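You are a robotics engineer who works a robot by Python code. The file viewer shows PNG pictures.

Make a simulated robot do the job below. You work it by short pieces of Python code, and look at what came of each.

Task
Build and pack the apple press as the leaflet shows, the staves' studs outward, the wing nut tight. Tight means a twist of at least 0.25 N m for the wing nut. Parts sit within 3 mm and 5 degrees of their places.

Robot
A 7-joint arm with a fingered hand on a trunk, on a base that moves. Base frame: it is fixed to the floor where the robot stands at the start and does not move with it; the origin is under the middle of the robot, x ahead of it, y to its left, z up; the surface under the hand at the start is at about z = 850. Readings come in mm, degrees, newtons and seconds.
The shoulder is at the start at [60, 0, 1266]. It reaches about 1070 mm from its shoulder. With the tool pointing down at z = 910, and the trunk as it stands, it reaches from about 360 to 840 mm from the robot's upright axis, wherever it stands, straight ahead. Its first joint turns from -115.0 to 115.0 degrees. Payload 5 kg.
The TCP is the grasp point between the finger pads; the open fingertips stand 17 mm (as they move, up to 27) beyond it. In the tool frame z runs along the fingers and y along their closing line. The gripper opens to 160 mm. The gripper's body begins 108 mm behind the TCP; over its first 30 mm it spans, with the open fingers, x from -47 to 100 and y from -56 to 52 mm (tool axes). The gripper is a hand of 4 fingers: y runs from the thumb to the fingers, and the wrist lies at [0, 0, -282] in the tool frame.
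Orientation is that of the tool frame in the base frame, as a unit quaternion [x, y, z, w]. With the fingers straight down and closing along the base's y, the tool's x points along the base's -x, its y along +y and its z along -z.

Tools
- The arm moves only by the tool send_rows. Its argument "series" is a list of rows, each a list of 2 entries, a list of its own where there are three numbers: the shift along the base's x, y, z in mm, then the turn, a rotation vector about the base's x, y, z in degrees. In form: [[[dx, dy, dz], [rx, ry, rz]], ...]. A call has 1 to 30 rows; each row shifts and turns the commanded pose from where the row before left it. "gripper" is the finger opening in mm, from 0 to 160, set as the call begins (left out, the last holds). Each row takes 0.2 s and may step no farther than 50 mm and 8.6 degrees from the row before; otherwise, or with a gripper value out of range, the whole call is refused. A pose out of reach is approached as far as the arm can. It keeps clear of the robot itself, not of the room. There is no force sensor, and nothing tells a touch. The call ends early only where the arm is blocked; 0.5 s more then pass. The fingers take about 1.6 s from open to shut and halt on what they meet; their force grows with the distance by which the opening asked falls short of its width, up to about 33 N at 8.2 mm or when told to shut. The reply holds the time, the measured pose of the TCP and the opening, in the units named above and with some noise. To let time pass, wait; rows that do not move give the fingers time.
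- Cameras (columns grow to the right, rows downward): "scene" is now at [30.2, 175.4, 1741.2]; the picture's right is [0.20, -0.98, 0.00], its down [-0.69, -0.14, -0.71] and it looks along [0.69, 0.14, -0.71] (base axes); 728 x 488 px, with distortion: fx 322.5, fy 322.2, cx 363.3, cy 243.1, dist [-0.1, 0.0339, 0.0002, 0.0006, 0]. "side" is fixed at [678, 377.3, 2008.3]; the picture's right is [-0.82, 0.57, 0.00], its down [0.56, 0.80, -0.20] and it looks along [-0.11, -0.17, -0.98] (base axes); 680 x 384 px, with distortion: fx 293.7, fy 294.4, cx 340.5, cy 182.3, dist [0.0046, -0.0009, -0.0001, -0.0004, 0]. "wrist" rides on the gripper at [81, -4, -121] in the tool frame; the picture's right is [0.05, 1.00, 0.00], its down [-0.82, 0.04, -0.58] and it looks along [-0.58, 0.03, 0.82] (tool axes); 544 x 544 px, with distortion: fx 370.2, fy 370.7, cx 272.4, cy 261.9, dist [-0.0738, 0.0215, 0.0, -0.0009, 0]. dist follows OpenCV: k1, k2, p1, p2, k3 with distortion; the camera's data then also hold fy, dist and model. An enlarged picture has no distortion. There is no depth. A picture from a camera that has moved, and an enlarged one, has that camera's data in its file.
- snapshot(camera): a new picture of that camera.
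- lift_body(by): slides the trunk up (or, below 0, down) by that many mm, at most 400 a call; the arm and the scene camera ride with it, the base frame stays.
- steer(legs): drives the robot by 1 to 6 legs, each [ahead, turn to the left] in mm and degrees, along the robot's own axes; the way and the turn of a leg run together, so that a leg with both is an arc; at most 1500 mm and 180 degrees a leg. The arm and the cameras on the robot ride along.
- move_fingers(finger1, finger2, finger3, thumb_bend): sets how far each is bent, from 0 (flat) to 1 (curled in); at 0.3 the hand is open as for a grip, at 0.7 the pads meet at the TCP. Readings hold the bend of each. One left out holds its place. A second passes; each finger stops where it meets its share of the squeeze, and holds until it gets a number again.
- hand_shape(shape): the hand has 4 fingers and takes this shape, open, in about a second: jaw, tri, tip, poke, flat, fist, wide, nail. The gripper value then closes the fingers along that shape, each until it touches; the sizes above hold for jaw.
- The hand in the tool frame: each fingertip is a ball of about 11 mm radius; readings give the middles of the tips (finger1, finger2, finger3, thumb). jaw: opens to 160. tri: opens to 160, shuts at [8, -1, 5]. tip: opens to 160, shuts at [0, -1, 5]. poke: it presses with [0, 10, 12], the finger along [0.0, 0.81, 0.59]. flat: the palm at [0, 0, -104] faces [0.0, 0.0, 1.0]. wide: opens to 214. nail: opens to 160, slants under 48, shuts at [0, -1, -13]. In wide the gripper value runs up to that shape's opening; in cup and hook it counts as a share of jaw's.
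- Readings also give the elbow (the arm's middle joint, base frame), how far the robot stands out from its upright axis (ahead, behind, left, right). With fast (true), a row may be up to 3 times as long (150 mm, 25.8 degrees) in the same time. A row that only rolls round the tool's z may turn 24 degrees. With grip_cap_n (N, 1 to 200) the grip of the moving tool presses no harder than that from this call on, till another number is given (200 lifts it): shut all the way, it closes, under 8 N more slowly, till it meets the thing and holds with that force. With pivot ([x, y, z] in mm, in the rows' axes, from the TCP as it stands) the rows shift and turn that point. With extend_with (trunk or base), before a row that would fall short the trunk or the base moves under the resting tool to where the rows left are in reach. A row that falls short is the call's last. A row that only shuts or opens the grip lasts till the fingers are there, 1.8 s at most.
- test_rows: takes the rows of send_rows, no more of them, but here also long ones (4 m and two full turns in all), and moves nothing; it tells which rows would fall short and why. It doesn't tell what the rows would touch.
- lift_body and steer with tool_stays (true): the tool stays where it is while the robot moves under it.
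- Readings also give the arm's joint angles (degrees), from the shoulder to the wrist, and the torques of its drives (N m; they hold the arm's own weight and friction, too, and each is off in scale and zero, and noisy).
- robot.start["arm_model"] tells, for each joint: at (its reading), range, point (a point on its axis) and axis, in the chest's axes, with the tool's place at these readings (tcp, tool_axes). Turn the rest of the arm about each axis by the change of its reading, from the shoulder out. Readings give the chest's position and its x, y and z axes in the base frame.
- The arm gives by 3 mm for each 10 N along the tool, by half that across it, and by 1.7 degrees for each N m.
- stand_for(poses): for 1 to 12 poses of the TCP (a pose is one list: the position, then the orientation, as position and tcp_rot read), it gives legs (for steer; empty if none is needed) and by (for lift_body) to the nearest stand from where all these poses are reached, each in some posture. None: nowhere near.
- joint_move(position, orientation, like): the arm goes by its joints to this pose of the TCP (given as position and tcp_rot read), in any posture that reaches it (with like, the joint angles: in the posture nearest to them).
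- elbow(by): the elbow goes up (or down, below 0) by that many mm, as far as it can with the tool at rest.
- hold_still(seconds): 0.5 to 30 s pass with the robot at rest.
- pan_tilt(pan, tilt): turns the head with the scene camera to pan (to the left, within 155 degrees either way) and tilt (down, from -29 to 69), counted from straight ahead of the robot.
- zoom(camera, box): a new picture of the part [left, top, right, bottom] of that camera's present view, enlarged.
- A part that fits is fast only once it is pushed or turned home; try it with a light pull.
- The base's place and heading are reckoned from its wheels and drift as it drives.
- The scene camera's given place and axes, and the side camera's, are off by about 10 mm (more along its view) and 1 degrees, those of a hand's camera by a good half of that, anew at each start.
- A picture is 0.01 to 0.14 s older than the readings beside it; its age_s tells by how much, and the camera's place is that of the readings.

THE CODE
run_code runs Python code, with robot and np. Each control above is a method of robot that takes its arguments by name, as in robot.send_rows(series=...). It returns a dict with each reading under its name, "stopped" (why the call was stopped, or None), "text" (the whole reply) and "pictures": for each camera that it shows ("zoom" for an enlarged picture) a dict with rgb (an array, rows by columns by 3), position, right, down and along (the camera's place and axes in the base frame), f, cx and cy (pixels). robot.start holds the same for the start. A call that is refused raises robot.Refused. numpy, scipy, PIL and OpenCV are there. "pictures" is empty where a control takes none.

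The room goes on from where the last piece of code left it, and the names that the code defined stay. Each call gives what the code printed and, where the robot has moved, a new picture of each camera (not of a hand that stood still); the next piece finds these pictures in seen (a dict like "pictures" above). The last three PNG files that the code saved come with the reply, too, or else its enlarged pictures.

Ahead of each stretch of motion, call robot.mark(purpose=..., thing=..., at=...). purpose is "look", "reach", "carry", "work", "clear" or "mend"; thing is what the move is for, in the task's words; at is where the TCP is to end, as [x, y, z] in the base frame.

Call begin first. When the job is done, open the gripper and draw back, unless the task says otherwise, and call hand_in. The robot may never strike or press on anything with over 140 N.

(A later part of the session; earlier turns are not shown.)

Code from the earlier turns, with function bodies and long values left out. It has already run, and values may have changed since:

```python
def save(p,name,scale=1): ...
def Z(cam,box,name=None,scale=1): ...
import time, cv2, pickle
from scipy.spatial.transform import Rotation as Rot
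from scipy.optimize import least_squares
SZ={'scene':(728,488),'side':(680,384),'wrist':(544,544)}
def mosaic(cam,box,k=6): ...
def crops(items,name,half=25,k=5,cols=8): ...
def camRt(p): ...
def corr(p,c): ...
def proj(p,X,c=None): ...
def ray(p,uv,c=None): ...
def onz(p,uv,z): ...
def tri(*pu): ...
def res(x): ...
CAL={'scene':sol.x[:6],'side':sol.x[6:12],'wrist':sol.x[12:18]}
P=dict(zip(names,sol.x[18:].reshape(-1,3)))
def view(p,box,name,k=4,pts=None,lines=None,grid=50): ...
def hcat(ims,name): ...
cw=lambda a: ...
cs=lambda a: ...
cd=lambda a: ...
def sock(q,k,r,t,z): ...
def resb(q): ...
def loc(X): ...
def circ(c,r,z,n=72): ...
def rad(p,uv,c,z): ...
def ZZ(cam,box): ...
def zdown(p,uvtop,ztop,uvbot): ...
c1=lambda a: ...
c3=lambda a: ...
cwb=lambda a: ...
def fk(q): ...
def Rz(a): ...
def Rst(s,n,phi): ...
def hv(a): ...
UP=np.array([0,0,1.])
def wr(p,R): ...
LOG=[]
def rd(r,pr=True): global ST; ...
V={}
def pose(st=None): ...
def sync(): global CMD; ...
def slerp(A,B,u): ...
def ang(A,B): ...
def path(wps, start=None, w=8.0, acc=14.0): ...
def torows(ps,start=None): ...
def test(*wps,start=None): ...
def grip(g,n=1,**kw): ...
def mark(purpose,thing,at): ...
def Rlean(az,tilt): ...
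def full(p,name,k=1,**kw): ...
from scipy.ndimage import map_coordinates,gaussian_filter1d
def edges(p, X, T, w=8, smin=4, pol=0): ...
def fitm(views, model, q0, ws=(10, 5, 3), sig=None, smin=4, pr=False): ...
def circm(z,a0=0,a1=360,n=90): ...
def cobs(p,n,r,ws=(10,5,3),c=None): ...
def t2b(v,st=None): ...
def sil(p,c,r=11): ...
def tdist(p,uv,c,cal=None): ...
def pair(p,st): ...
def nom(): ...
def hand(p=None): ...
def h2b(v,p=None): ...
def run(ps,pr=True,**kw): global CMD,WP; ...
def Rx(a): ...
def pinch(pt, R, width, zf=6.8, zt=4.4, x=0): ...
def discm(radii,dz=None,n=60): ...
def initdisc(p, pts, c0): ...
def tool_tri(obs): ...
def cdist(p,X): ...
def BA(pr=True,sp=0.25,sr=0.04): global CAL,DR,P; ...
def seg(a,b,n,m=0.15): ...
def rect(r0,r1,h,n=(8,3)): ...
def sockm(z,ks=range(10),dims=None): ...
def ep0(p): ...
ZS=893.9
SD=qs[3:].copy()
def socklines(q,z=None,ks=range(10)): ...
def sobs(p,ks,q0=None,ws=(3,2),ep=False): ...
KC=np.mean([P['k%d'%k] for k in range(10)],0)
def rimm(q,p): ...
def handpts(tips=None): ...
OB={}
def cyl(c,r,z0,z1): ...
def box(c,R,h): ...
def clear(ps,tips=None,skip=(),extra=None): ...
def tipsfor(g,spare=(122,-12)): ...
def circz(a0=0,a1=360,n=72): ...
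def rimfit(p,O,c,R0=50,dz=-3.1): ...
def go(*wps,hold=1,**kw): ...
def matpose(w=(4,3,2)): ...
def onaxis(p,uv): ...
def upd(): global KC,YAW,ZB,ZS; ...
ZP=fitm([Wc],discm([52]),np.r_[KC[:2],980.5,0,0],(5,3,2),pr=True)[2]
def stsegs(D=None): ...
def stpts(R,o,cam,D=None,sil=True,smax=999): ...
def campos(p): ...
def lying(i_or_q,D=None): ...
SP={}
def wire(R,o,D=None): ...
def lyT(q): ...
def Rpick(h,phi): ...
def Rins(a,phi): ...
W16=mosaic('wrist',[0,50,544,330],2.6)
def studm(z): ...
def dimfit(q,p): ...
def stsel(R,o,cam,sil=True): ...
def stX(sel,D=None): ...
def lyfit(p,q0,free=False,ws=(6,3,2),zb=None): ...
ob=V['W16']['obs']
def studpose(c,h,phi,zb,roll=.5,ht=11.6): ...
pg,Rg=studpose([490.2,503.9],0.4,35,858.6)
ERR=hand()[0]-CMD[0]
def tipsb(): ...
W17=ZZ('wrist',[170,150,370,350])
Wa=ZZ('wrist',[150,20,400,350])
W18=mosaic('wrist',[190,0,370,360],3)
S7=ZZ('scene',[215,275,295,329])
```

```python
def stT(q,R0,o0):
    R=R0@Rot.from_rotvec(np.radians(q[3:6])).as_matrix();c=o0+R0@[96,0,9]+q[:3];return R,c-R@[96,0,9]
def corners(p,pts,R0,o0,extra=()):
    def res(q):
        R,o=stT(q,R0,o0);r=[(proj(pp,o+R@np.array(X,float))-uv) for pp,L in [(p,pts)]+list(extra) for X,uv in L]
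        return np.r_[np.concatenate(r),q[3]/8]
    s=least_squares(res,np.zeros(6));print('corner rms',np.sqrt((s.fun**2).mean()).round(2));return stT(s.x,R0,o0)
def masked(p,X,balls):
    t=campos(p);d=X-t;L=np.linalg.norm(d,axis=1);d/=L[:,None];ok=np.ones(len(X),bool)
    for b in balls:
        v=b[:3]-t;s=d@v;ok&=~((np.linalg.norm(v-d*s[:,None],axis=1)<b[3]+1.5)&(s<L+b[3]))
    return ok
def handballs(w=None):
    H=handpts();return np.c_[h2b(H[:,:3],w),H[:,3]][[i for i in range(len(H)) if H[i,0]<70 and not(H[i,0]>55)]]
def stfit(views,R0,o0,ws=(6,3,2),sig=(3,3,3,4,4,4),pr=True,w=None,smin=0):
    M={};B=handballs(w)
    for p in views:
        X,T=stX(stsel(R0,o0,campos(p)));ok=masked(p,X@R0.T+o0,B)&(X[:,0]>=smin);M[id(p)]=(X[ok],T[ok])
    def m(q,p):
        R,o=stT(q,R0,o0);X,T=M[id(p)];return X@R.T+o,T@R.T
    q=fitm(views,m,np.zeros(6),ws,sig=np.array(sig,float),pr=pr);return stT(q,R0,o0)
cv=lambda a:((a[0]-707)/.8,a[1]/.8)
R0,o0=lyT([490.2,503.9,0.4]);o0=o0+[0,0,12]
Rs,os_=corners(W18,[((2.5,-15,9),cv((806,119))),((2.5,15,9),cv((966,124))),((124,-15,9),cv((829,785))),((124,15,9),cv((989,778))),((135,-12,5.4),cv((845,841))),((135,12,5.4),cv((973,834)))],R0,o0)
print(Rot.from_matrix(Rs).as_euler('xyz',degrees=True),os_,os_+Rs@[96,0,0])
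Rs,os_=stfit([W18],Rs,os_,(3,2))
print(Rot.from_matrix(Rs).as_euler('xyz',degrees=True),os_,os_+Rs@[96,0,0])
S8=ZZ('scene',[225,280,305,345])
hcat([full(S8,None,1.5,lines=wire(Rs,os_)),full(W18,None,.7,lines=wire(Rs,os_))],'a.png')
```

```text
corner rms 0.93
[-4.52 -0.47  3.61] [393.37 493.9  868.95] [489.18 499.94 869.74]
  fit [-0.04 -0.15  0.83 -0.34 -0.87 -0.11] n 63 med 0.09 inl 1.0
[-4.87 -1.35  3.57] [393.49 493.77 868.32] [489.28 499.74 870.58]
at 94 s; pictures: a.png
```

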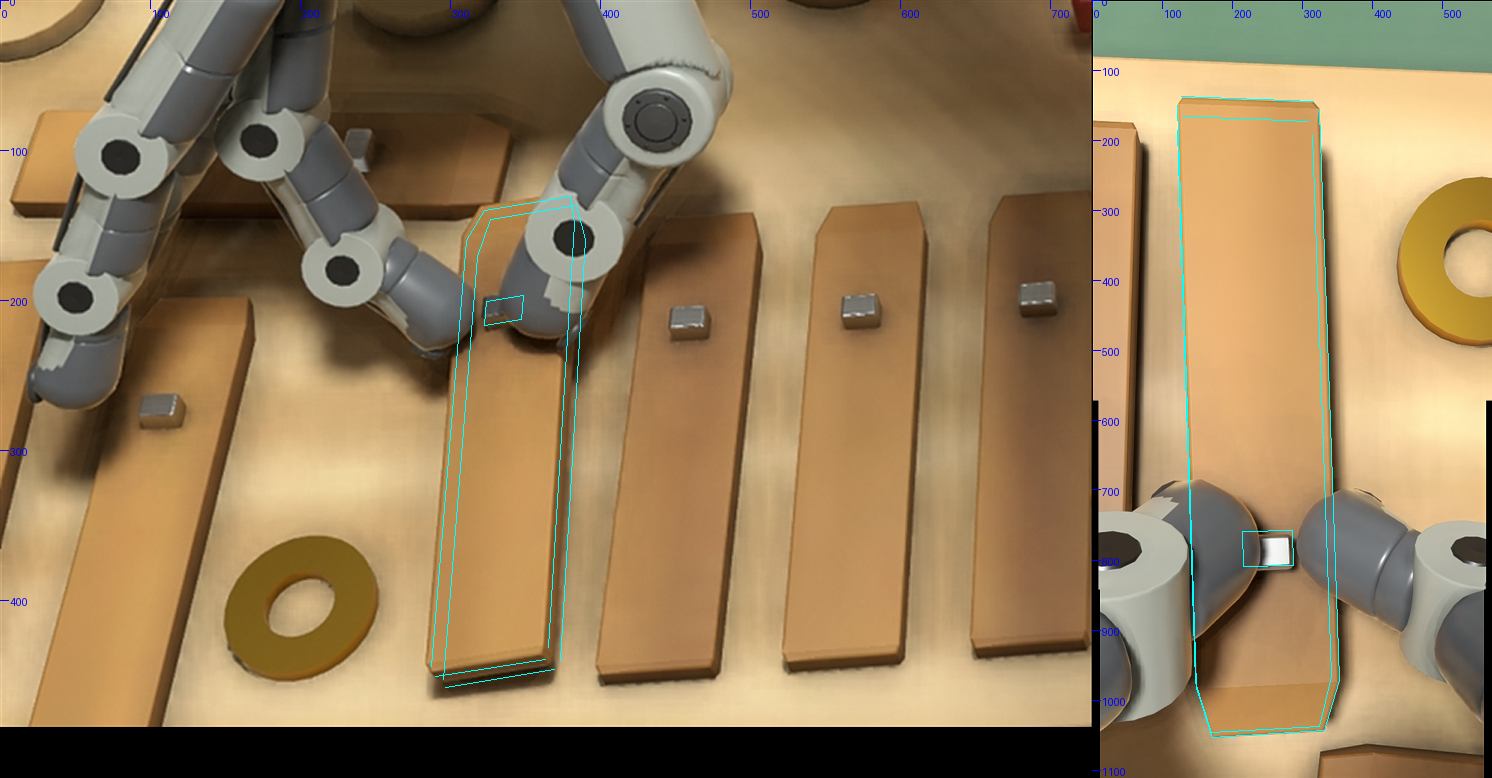

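```python
def inhand(Rs,os_,w=None):
    p,R=hand(w);return R.T@Rs,(os_-p)@R
def fromhand(IH,w=None):
    p,R=hand(w);return R@IH[0],p+R@IH[1]
def sockT(k,gap=0.,dr=0.,a=None):
    a=YAW+36*k if a is None else a;n=hv(a);return np.stack([UP,np.cross(n,UP),n],1),np.r_[KC[:2],ZS+gap]+(58.45+dr)*n
def handfor(T,IH):
    R=T[0]@IH[0].T;return T[1]-R@IH[1],R
def stballs(IH): return np.array([np.r_[IH[1]+IH[0]@[s,t,4.5],4.5] for s in np.linspace(4.5,130,8) for t in(-10.5,0,10.5)])
IH=inhand(Rs,os_);print(IH[1],Rot.from_matrix(IH[0]).as_euler('xyz',degrees=True))
for n in('st5','sd5'): OB.pop(n)
A=handfor(sockT(2,25,25),IH);B=handfor(sockT(2,6),IH)
wps=[(CMD[0]+[10,-20,90],None,35,50),(A[0]+[-20,70,25],slerp(CMD[1],A[1],.9),45,50),(A[0],A[1],35,15),(B[0],B[1],15)]
clear(path(wps),extra=stballs(IH));test(*wps)
```

```text
[63.86 -9.09 79.07] [172.31  36.19 175.31]
clear 21 {'sockets': (5.0, 20, [63.0, -19.0, 72.0]), 'stack': (6.5, 20, [5.0, -4.0, 30.0]), 'tray': (12.5, 20, [63.0, -19.0, 72.0]), 'st6': (16.3, 0, [-30.0, 108.0, -2.0]), 'st9': (17.2, 0, [-38.0, 10.0, -0.0]), 'st4': (18.2, 0, [63.0, -19.0, 72.0]), 'table': (21.6, 0, [63.0, 2.0, 74.0])}
every row is in reach
fingertips at the last pose, as now bent (base frame): [[789.0, 112.0, 978.0], [710.0, 78.0, 995.0], [802.0, 82.0, 1030.0], [680.0, 75.0, 994.0]]
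at 94 s; pictures: scene, wrist, side
```

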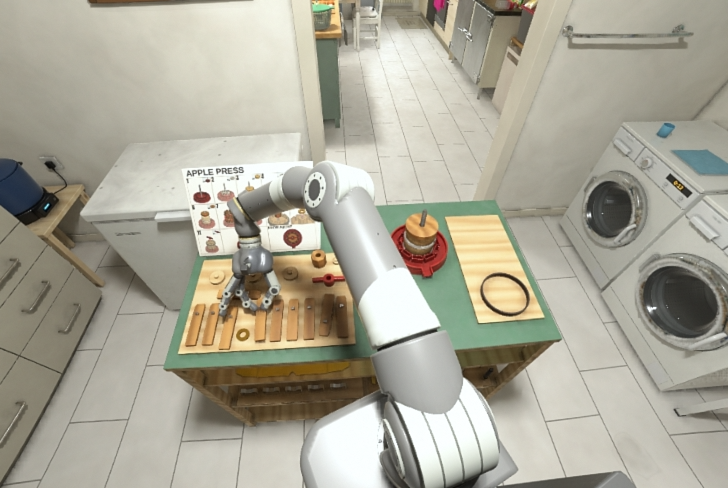

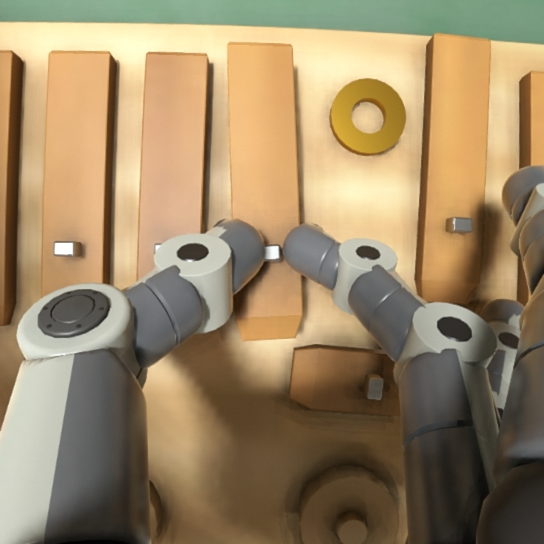

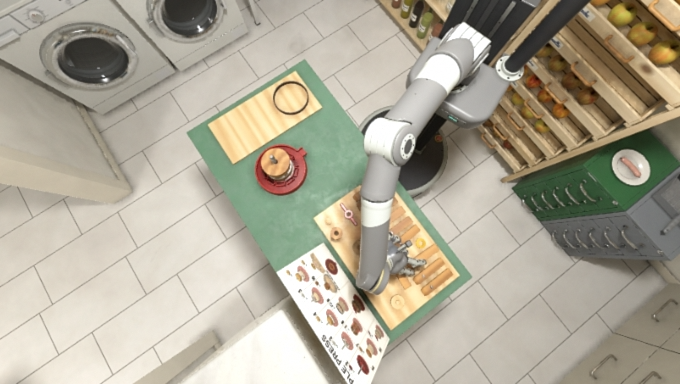

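```python
def reach_ok(*wps,start=None):
    ps=path(wps,start=start)
    if start is not None: ps=[start]+ps
    if len(ps)>30: ps=[ps[i] for i in np.linspace(0,len(ps)-1,30).round().astype(int)]
    t=robot.test_rows(series=torows(ps))['text'];ok=t.startswith('every row is in reach')
    if not ok: print(t)
    return ok
B=handfor(sockT(2,10,5),IH)
wps[-1]=(B[0],B[1],15)
mark('carry','stave 1 of 10',B[0])
go(*wps,hold=2)
def sbox(cam,X,m=8,p=None):
    # box in the camera's plain picture round the points X
    p=dict(p or robot.snapshot(camera=cam)['pictures'][cam]);p['cam']=cam;R,t=corr(p,CAL[cam]);Y=(np.asarray(X)-t)@R;u=Y[:,:2]/Y[:,2:];r2=(u**2).sum(1,keepdims=True);k=p['dist']
    u=u*(1+k[0]*r2+k[1]*r2*r2)*p['f']+[p['cx'],p['cy']];return np.r_[u.min(0)-m,u.max(0)+m]
def ZX(cam,X,k=6,m=4):
    b=sbox(cam,X,m);W,H=SZ[cam];s=max((b[2]-b[0])/W,(b[3]-b[1])/H,1/k);c=(b[:2]+b[2:])/2;h=np.array([W,H])*s/2;c=np.clip(c,h,np.array([W,H])-h)
    return ZZ(cam,np.r_[c-h,c+h])
Rs,os_=fromhand(IH)
W19=mosaic('wrist',[120,0,420,360],3);S9=ZX('scene',[os_,os_+[0,0,135],KC]);D9=ZX('side',[os_,os_+[0,0,135],KC])
SL=socklines(np.r_[KC[:2],YAW],ZS)
hcat([full(W19,None,1,lines=wire(Rs,os_)+SL),view(S9,[200,50,520,440],None,2.5,lines=wire(Rs,os_)+SL)],'a.png')
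```

```text
t 98.7 stop None pos [694.4, 84.8, 1003.0] rot [0.586, 0.672, -0.268, 0.365] gap 6.3 tip 
 tips [[30.7, 94.4, 4.8], [-0.2, 14.3, 6.9], [-30.3, 102.1, 0.4], [0.0, -16.1, 4.6]] bend [0.27, 0.68, 0.2, 0.68] 
 q [-2.4, 53.2, -9.5, 92.3, -76.4, 68.5, 33.2] tau [-1.05, -29.77, -3.42, -8.95, -0.74, 0.51, 0.09] trunk [24.2, 113.4, 1264.4]
 rows 22 hand [ 693.98   84.57 1002.34] err [-0.51 -2.06  1.22] [ 0.11 -0.18  0.1 ]
at 99 s; pictures: scene, wrist, side, a.png
```

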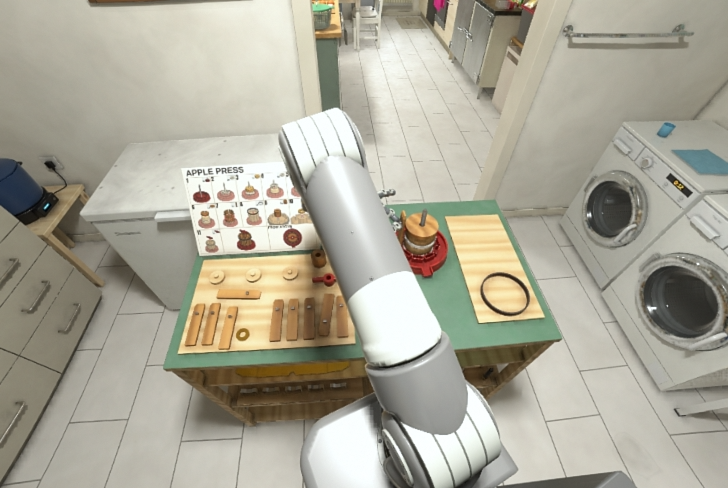

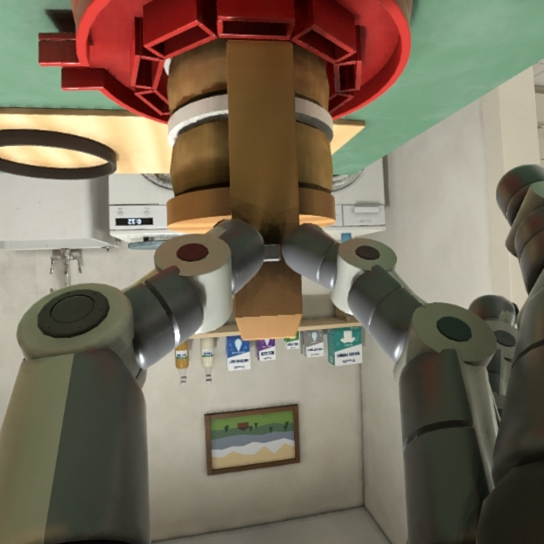

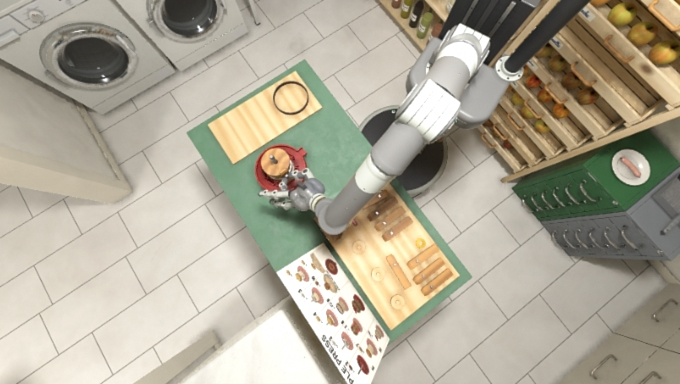

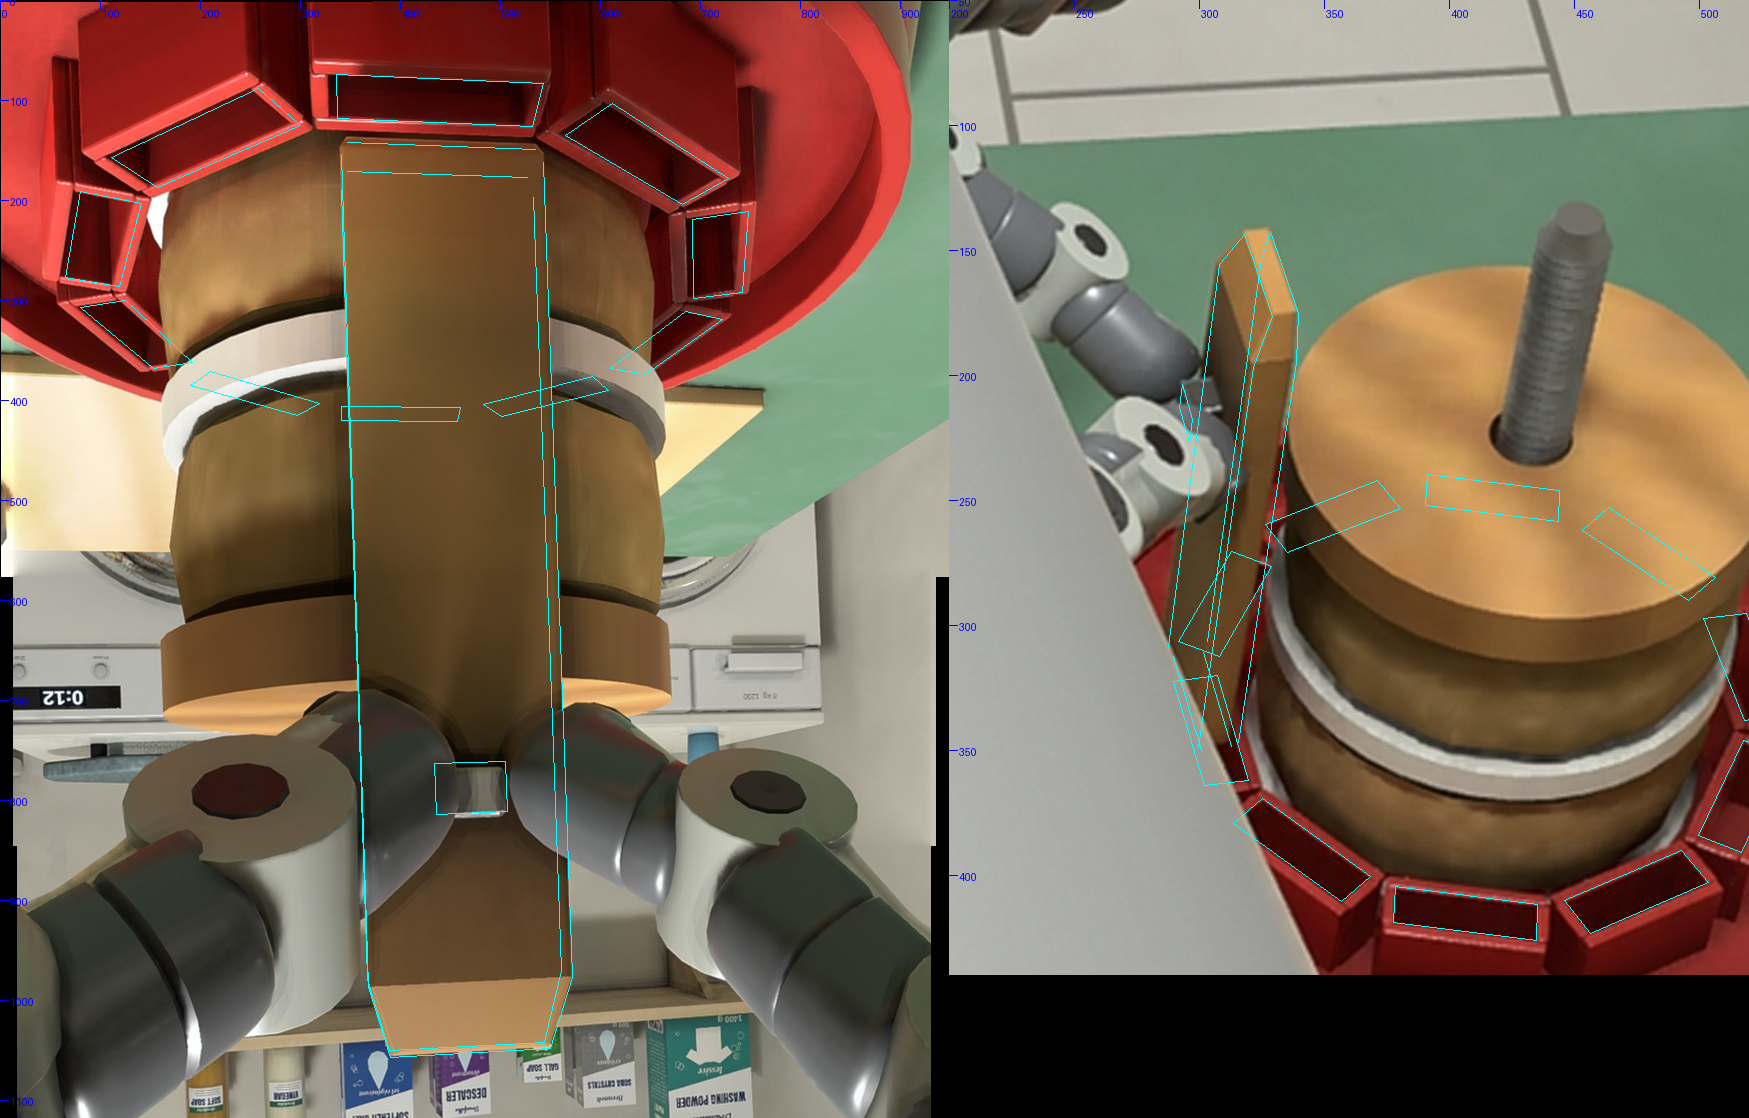

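```python
def ringX(ks):
    A=rect(*SD[:3]);B=rect(*SD[3:]);U=np.r_[A[0],B[0]];T=np.r_[A[1],B[1]]
    return np.concatenate([U@Rz(YAW+36*k).T for k in ks]),np.concatenate([T@Rz(YAW+36*k).T for k in ks])
PLACED=set()
def hidden(p,X,held=None):
    t=campos(p);u=np.linspace(0,1,90)[1:];d=t-X;d*=(np.minimum(200,np.linalg.norm(d,axis=1))/np.linalg.norm(d,axis=1))[:,None]
    Q=(X[:,None]+d[:,None]*u[None,:,None]).reshape(-1,3);bad=cyl(KC,53.5,850,ZP)(Q)<0
    for R,o in [sockT(k,-21.3) for k in PLACED]+([held] if held else []): bad|=box(o+R@[67.5,0,4.5],R,np.array([68.5,16,5.5]))(Q)<0
    return bad.reshape(len(X),-1).any(1)
def reg(p,ks,held=None,ws=(10,5,2.5),pr=True,w=None):
    U,T=ringX(ks);X=U+np.r_[KC[:2],ZS];ok=~hidden(p,X,held)&masked(p,X,handballs(w));U,T=U[ok],T[ok];c=np.r_[KC[:2],ZS]
    m=lambda q,p:(U@Rz(q[3]).T+c+q[:3],T@Rz(q[3]).T)
    sig=np.array([3,3,2,.5]) if p['cam']=='wrist' else np.array([3,3,.01,.01])
    # coarse shift first
    best=None
    if p['cam']=='wrist':
        g=cv2.GaussianBlur(p['rgb'].astype(np.float32),(0,0),1.5);gx=cv2.Sobel(g,cv2.CV_32F,1,0)[...,0];gy=cv2.Sobel(g,cv2.CV_32F,0,1)[...,0]
        u=proj(p,U+c);t=proj(p,U+c+.3*T)-u;t/=np.linalg.norm(t,axis=1)[:,None];sc=[]
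        for dx in np.arange(-3,3.1,.5):
            for dy in np.arange(-3,3.1,.5):
                v=proj(p,U+c+[dx,dy,0]);a=map_coordinates(gx,v.T[::-1],order=1)*t[:,1]-map_coordinates(gy,v.T[::-1],order=1)*t[:,0];sc.append((np.sqrt(np.abs(a)).sum(),dx,dy))
        best=max(sc)[1:]
    q=fitm([p],m,np.r_[best or (0,0),0,0],(4,2.5,2) if best else (3,2,1.5),sig=sig,smin=2.5,pr=pr)
    Q=Rz(-q[3]);o=dict(p)
    for k in('right','down','along'): o[k]=Q@p[k]
    o['position']=Q@(p['position']-c-q[:3])+c;o['reg']=q;return o
def offs(T,k):
    R0,o0=sockT(k);d=R0.T@(T[1]+T[0]@[0,0,4.5]-o0-R0@[0,0,4.5]);e=np.degrees(Rot.from_matrix(R0.T@T[0]).as_rotvec())
    print('  foot: gap %.2f tang %.2f rad %.2f | twist %.2f lean(r) %.2f lean(t) %.2f'%(d[0],d[1],d[2],e[0],-e[1],e[2]));return d,e
Wr=reg(W19,[0,1,2,3,4],(Rs,os_));Sr=reg(S9,[4,5,6],(Rs,os_))
T0=fromhand(IH,Wr);offs(T0,2)
T1=stfit([Wr],*T0,ws=(7,3,2),w=Wr);offs(T1,2)
T2=stfit([Wr,Sr],*T1,ws=(3,2),w=Wr);offs(T2,2)
hcat([view(Wr,[50,0,800,260],None,1.5,lines=wire(*T2)+SL),view(Sr,[260,120,360,380],None,4,lines=wire(*T1))],'a.png')
```

```text
fit [-1.34 -0.5  -0.41  0.03] n 206 med 0.29 inl 0.91
  fit [-0.25  0.17 -0.    0.  ] n 134 med 0.18 inl 0.99
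  foot: gap 11.60 tang 1.08 rad 3.54 | twist 0.07 lean(r) -0.09 lean(t) -0.18
  fit [-0.16  0.   -0.18 -0.33  0.75  0.04] n 61 med 0.12 inl 0.98
  foot: gap 11.37 tang 0.83 rad 4.81 | twist -0.26 lean(r) -0.84 lean(t) -0.14
  fit [-0.03  0.15 -0.03 -0.12 -0.09 -0.02] n 108 med 0.18 inl 1.0
  foot: gap 11.34 tang 0.84 rad 4.81 | twist -0.39 lean(r) -0.75 lean(t) -0.16
at 99 s; pictures: a.png
```

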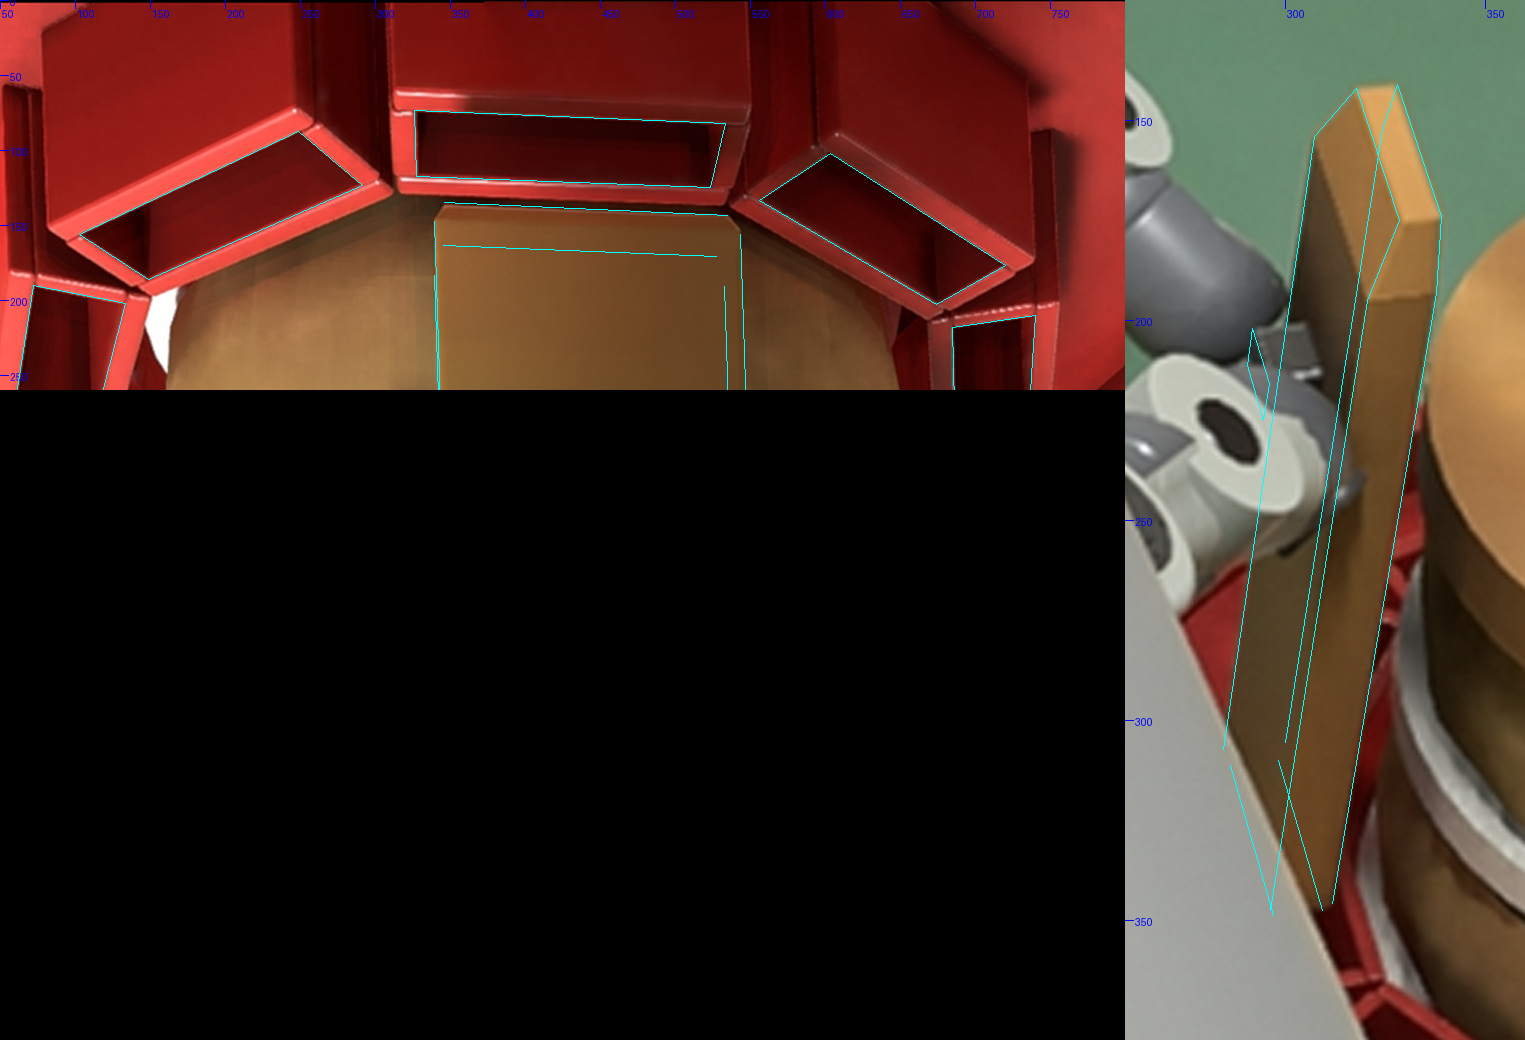

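```python
def measure(k,show=True,ws=(5,3,2),scene=False,box=[120,0,420,360]):
    global IH,TS,Wr
    W=mosaic('wrist',box,3);T0=fromhand(IH,W)
    Wr=reg(W,[(k+j)%10 for j in(-2,-1,0,1,2) if (k+j)%10 not in PLACED],T0);T0=fromhand(IH,Wr)
    TS=stfit([Wr],*T0,ws=ws,w=Wr,smin=max(0,ZS+1.5-T0[1][2]));IH=inhand(*TS,Wr);r=offs(TS,k)
    if show: full(Wr,'a.png',.8,lines=wire(*TS)+socklines(np.r_[KC[:2],YAW],ZS,[(k+j)%10 for j in(-1,0,1)]))
    return r
def delta(T,Tt):
    Q=Tt[0]@T[0].T;hp=hand(Wr)[0];return CMD[0]+(Q@(hp-T[1])+Tt[1]-hp),Q@CMD[1]
IH=inhand(*T2,Wr);TS=T2
B=delta(TS,sockT(2,3))
mark('carry','stave 1 of 10',B[0])
go((B[0],B[1],7),hold=2)
d,e=measure(2)
```

```text
t 99.6 stop None pos [693.0, 83.3, 993.5] rot [0.58, 0.673, -0.27, 0.37] gap 6.2 tip 
 tips [[30.7, 94.4, 4.8], [-0.2, 14.3, 6.9], [-30.6, 97.3, 4.3], [0.0, -16.1, 4.6]] bend [0.27, 0.68, 0.25, 0.68] 
 q [-2.8, 54.3, -9.9, 92.5, -77.1, 68.1, 34.3] tau [-0.92, -29.78, -3.54, -8.73, -0.61, 0.59, 0.1] trunk [24.3, 113.5, 1264.4]
 rows 4 hand [692.99  82.21 994.28] err [-1.1  -0.86  1.78] [-0.04 -0.2   0.28]
  fit [-1.06 -0.36 -0.17  0.1 ] n 186 med 0.21 inl 0.93
  fit [ 0.05 -0.24  0.08  0.1   0.21  0.04] n 60 med 0.13 inl 0.97
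  foot: gap 3.44 tang -0.64 rad 0.96 | twist 0.21 lean(r) -0.06 lean(t) 0.03
at 100 s; pictures: scene, wrist, side, a.png
```

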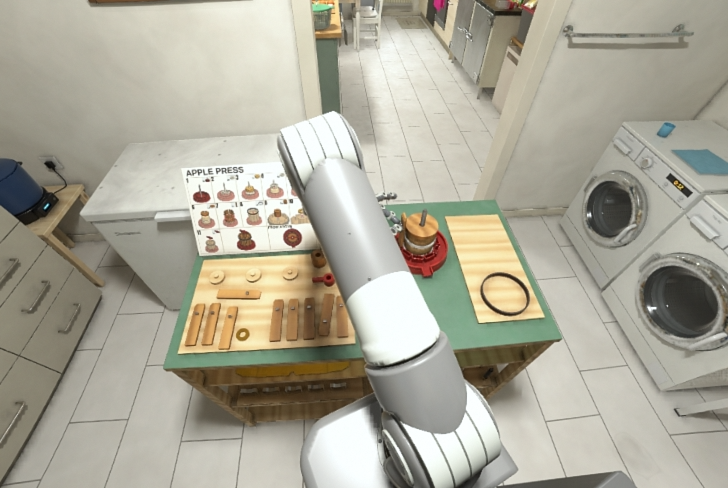

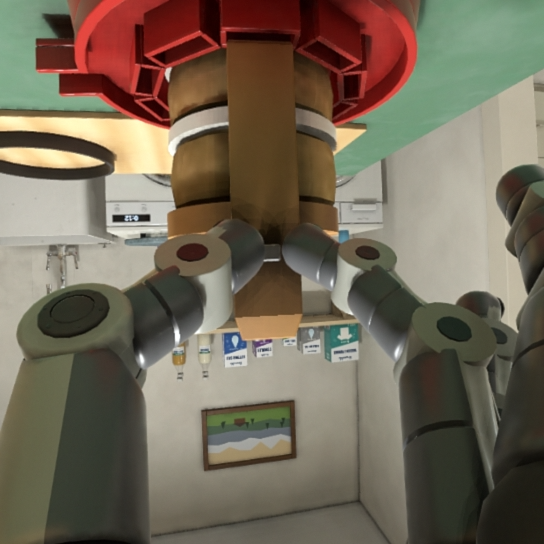

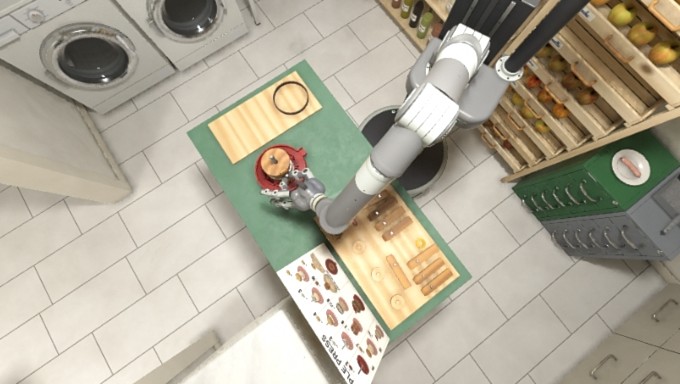

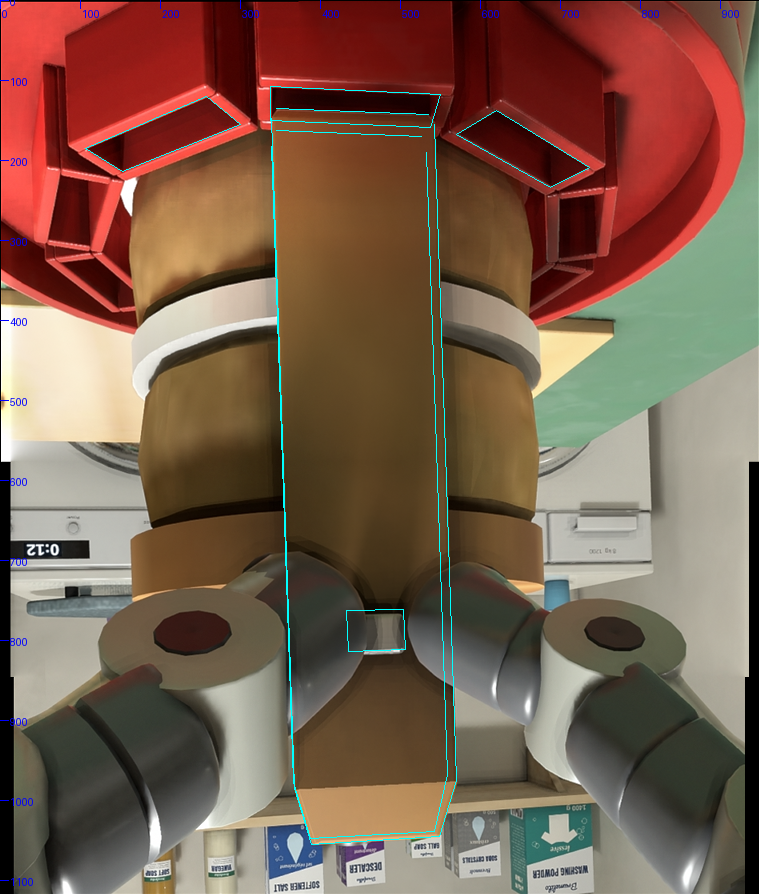

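```python
B=delta(TS,sockT(2,1.2))
mark('work','stave 1 of 10',B[0]-[0,0,22])
go((B[0],B[1],3),(B[0]-[0,0,8],None,4),hold=1)
d,e=measure(2)
```

```text
t 100.9 stop None pos [693.6, 80.5, 982.6] rot [0.583, 0.671, -0.273, 0.369] gap 0.0 tip 
 tips [[29.7, 119.8, -11.4], [0.3, 8.5, 6.7], [-29.6, 121.2, -10.8], [0.2, -12.6, 4.5]] bend [0.06, 0.71, 0.04, 0.7] 
 q [-2.5, 55.8, -9.9, 91.4, -76.8, 67.9, 34.8] tau [-1.1, -30.18, -4.14, -8.88, -0.82, 0.55, 0.12] trunk [24.5, 113.5, 1264.4]
 rows 4 hand [694.38  80.27 983.5 ] err [-0.44 -2.    1.26] [ 0.03 -0.16  0.02]
  fit [-0.67 -1.03  0.23  0.1 ] n 183 med 0.19 inl 0.93
  fit [ 0.46  2.09 -0.08 -0.47  0.9   0.36] n 18 med 0.18 inl 0.89
  foot: gap -7.88 tang 0.06 rad 3.21 | twist -0.73 lean(r) -0.98 lean(t) 0.40
at 101 s; pictures: scene, wrist, side, a.png
```

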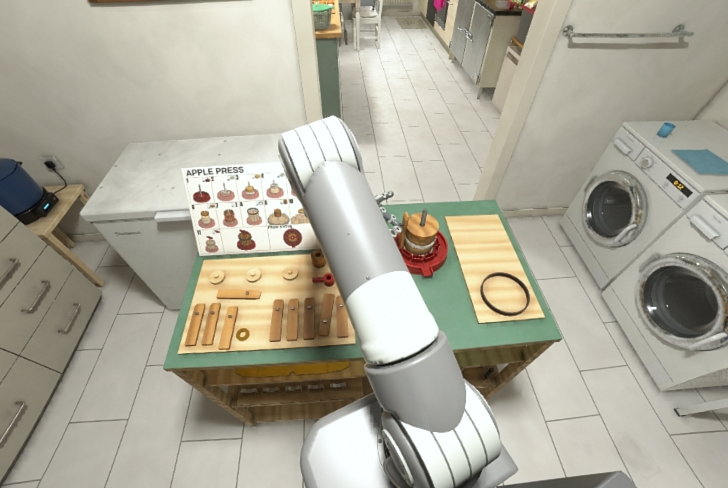

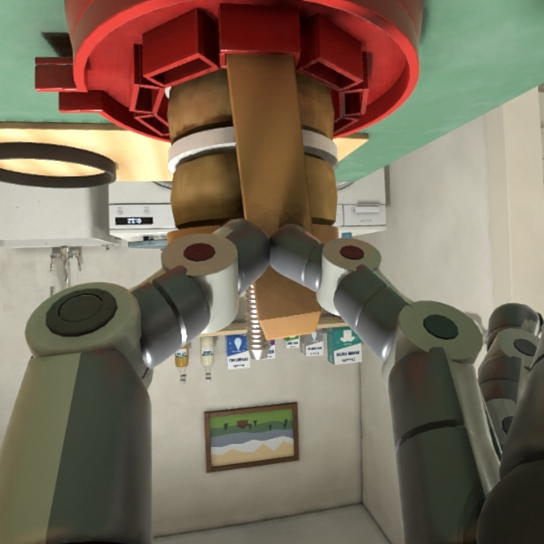

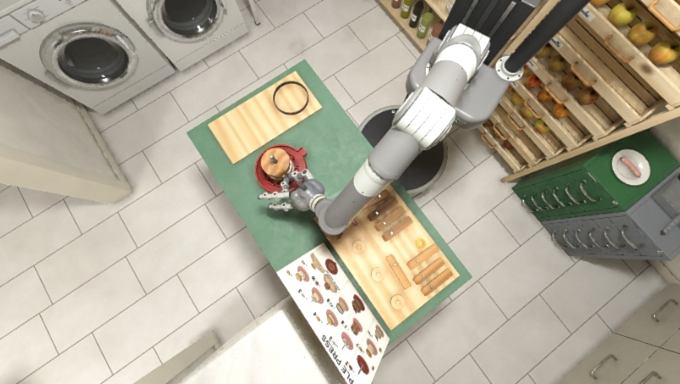

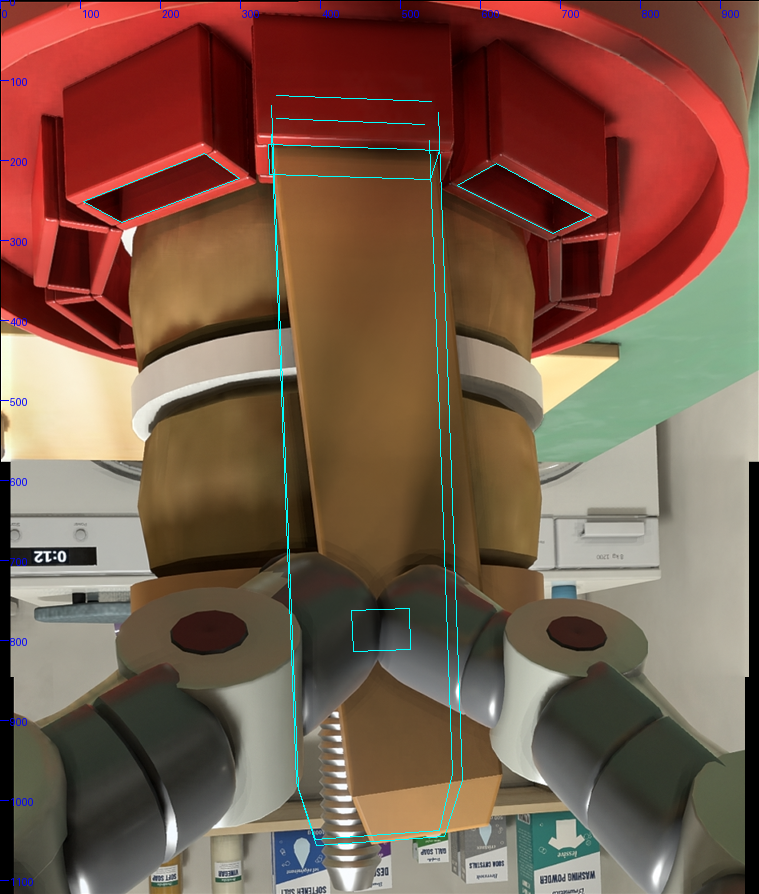

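```python
cv=lambda a:(a[0]/.8,a[1]/.8)
T3=corners(Wr,[((124,-15,9),cv((353,797))),((124,15,9),cv((501,775))),((135,-12,5.4),cv((371,843))),((135,12,5.4),cv((490,823))),((10,-15,9),cv((274,152))),((10,15,9),cv((437,158)))],*TS)
T3=stfit([Wr],*T3,ws=(6,3,2),w=Wr,smin=12);offs(T3,2)
S10=ZX('scene',[os_,os_+[0,0,135],KC]);D10=ZX('side',[os_,os_+[0,0,135],KC])
hcat([view(S10,[260,120,380,390],None,3.5,lines=wire(*T3)),view(D10,[240,100,440,300],None,4.5,lines=wire(*T3))],'a.png')
```

```text
corner rms 2.75
  fit [-0.67 -0.3  -0.01  6.6  -0.43 -0.07] n 32 med 0.07 inl 0.94
  foot: gap -6.33 tang -1.68 rad 4.90 | twist -1.76 lean(r) -4.27 lean(t) 5.40
at 101 s; pictures: a.png
```

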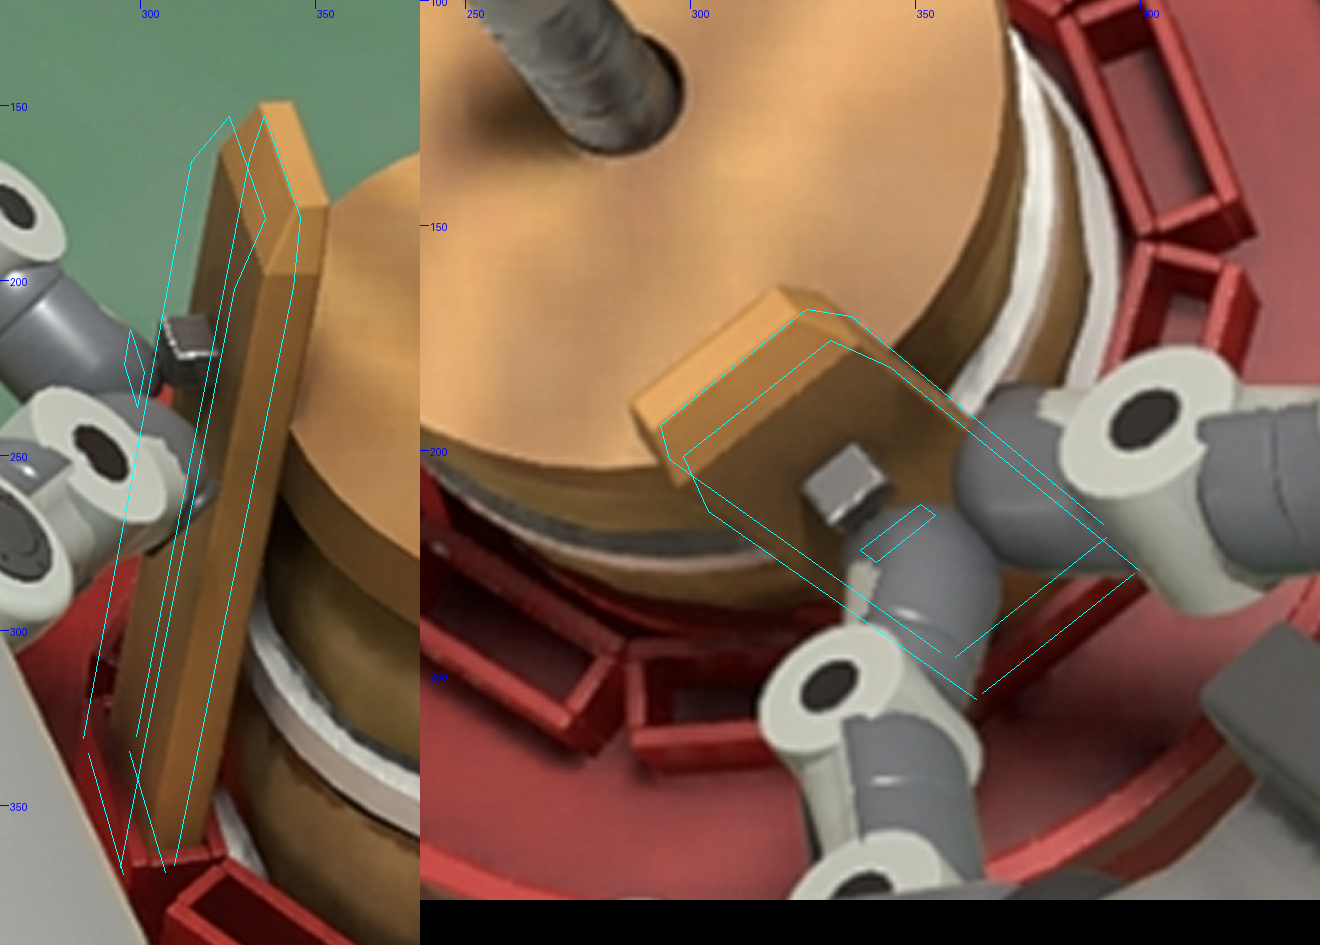

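```python
c1=lambda a:(260+a[0]/3.5,120+a[1]/3.5);c2=lambda a:(240+(a[0]-420)/4.5,100+a[1]/4.5)
S10r=reg(S10,[4,5,6],TS);D10r=reg(D10,[1,4,5],TS)
T3=corners(Wr,[((124,-15,9),cv((353,797))),((124,15,9),cv((501,775))),((135,-12,5.4),cv((371,843))),((135,12,5.4),cv((490,823)))],*TS,
 extra=[(S10r,[((135,12,0),c1((291,101))),((135,12,5.4),c1((262,103))),((135,-12,0),c1((331,205))),((135,-12,5.4),c1((300,207))),((124,-15,9),c1((263,274))),((124,-15,0),c1((320,273)))]),
        (D10r,[((135,-12,0),c2((781,285))),((135,12,0),c2((630,405))),((135,-12,5.4),c2((797,307))),((135,12,5.4),c2((647,428)))])])
T3=stfit([Wr,S10r,D10r],*T3,ws=(25,10,4,2),w=Wr,smin=12,sig=(1,1,1,4,4,4));offs(T3,2)
print('tips in stave frame',(np.array([h2b(ST['fingertips'][i],Wr) for i in(1,3)])-T3[1])@T3[0])
hcat([view(S10r,[260,120,380,390],None,2.5,lines=wire(*T3)),view(Wr,[280,100,680,1100],None,.7,lines=wire(*T3)),view(Wr,[300,180,600,330],None,3)],'a.png')
```

```text
fit [-0.    0.23 -0.    0.  ] n 136 med 0.17 inl 1.0
  fit [ 0.17 -0.18  0.    0.  ] n 99 med 0.35 inl 1.0
corner rms 0.98
  fit [ 0.15 -2.03 -0.34 -0.19 -3.74 -0.34] n 120 med 0.17 inl 0.91
  foot: gap -5.37 tang -0.49 rad 0.59 | twist -1.25 lean(r) -4.48 lean(t) 5.34
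tips in stave frame [[ 91.61   1.27  27.96]
 [ 89.64 -19.84  27.28]]
at 101 s; pictures: a.png
```

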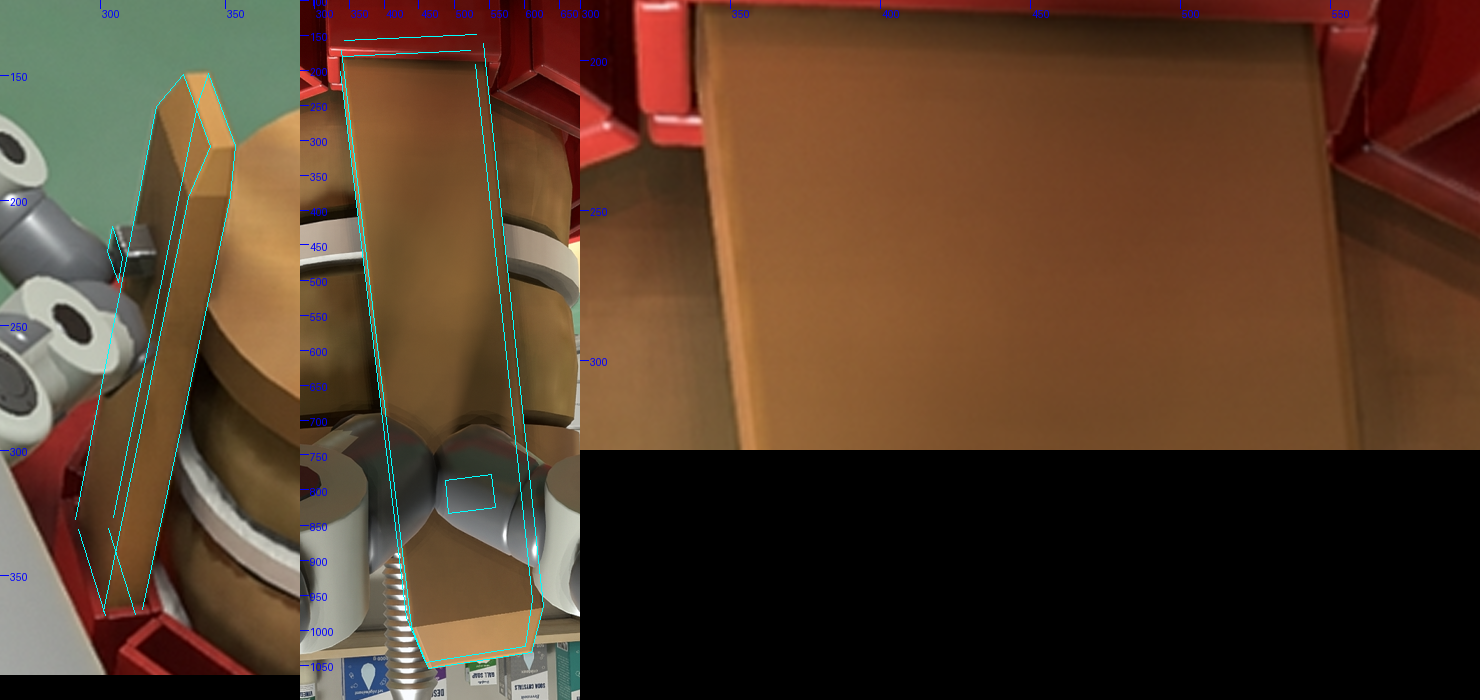

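```python
IHa=inhand(*T2,Wr if 0 else reg(W19,[0,1,2,3,4],(Rs,os_),pr=False,w=W19))
for nm,t in(('finger',[0,14.3,6.7]),('thumb',[0,-16.1,4.4])): print(nm,IHa[0].T@(np.array(t)-IHa[1]))
for s in LOG[-7:]: print(s['time'],s['finger_gap'],s['fingertips'][1],s['fingertips'][3],s['joint torques'])
Wz=ZZ('wrist',[200,195,340,300])
hcat([view(S9,[255,160,345,280],None,7,grid=20),view(S7,[330,250,500,380],None,5,grid=20)],'a.png')
```

```text
finger [95.67 15.35 21.92]
thumb [ 95.02 -15.11  20.91]
90.2 22.0 [0.2, 21.0, 6.9] [0.1, -23.9, 3.8] [-0.38, -31.78, 7.69, -7.91, 1.14, 0.73, 0.01]
91.3 22.0 [0.2, 21.0, 6.9] [0.1, -23.9, 3.8] [-0.7, -32.35, 7.14, -7.29, 1.01, 0.69, 0.02]
92.8 7.5 [0.2, 14.9, 7.0] [0.2, -15.0, 3.1] [-0.43, -31.46, 6.7, -7.29, 0.82, 0.7, 0.04]
93.8 6.2 [-0.2, 14.3, 6.9] [0.0, -16.1, 4.6] [-1.12, -31.74, 7.15, -8.4, 1.01, 0.91, -0.09]
98.7 6.3 [-0.2, 14.3, 6.9] [0.0, -16.1, 4.6] [-1.05, -29.77, -3.42, -8.95, -0.74, 0.51, 0.09]
99.6 6.2 [-0.2, 14.3, 6.9] [0.0, -16.1, 4.6] [-0.92, -29.78, -3.54, -8.73, -0.61, 0.59, 0.1]
100.9 0.0 [0.3, 8.5, 6.7] [0.2, -12.6, 4.5] [-1.1, -30.18, -4.14, -8.88, -0.82, 0.55, 0.12]
at 101 s; pictures: a.png
```

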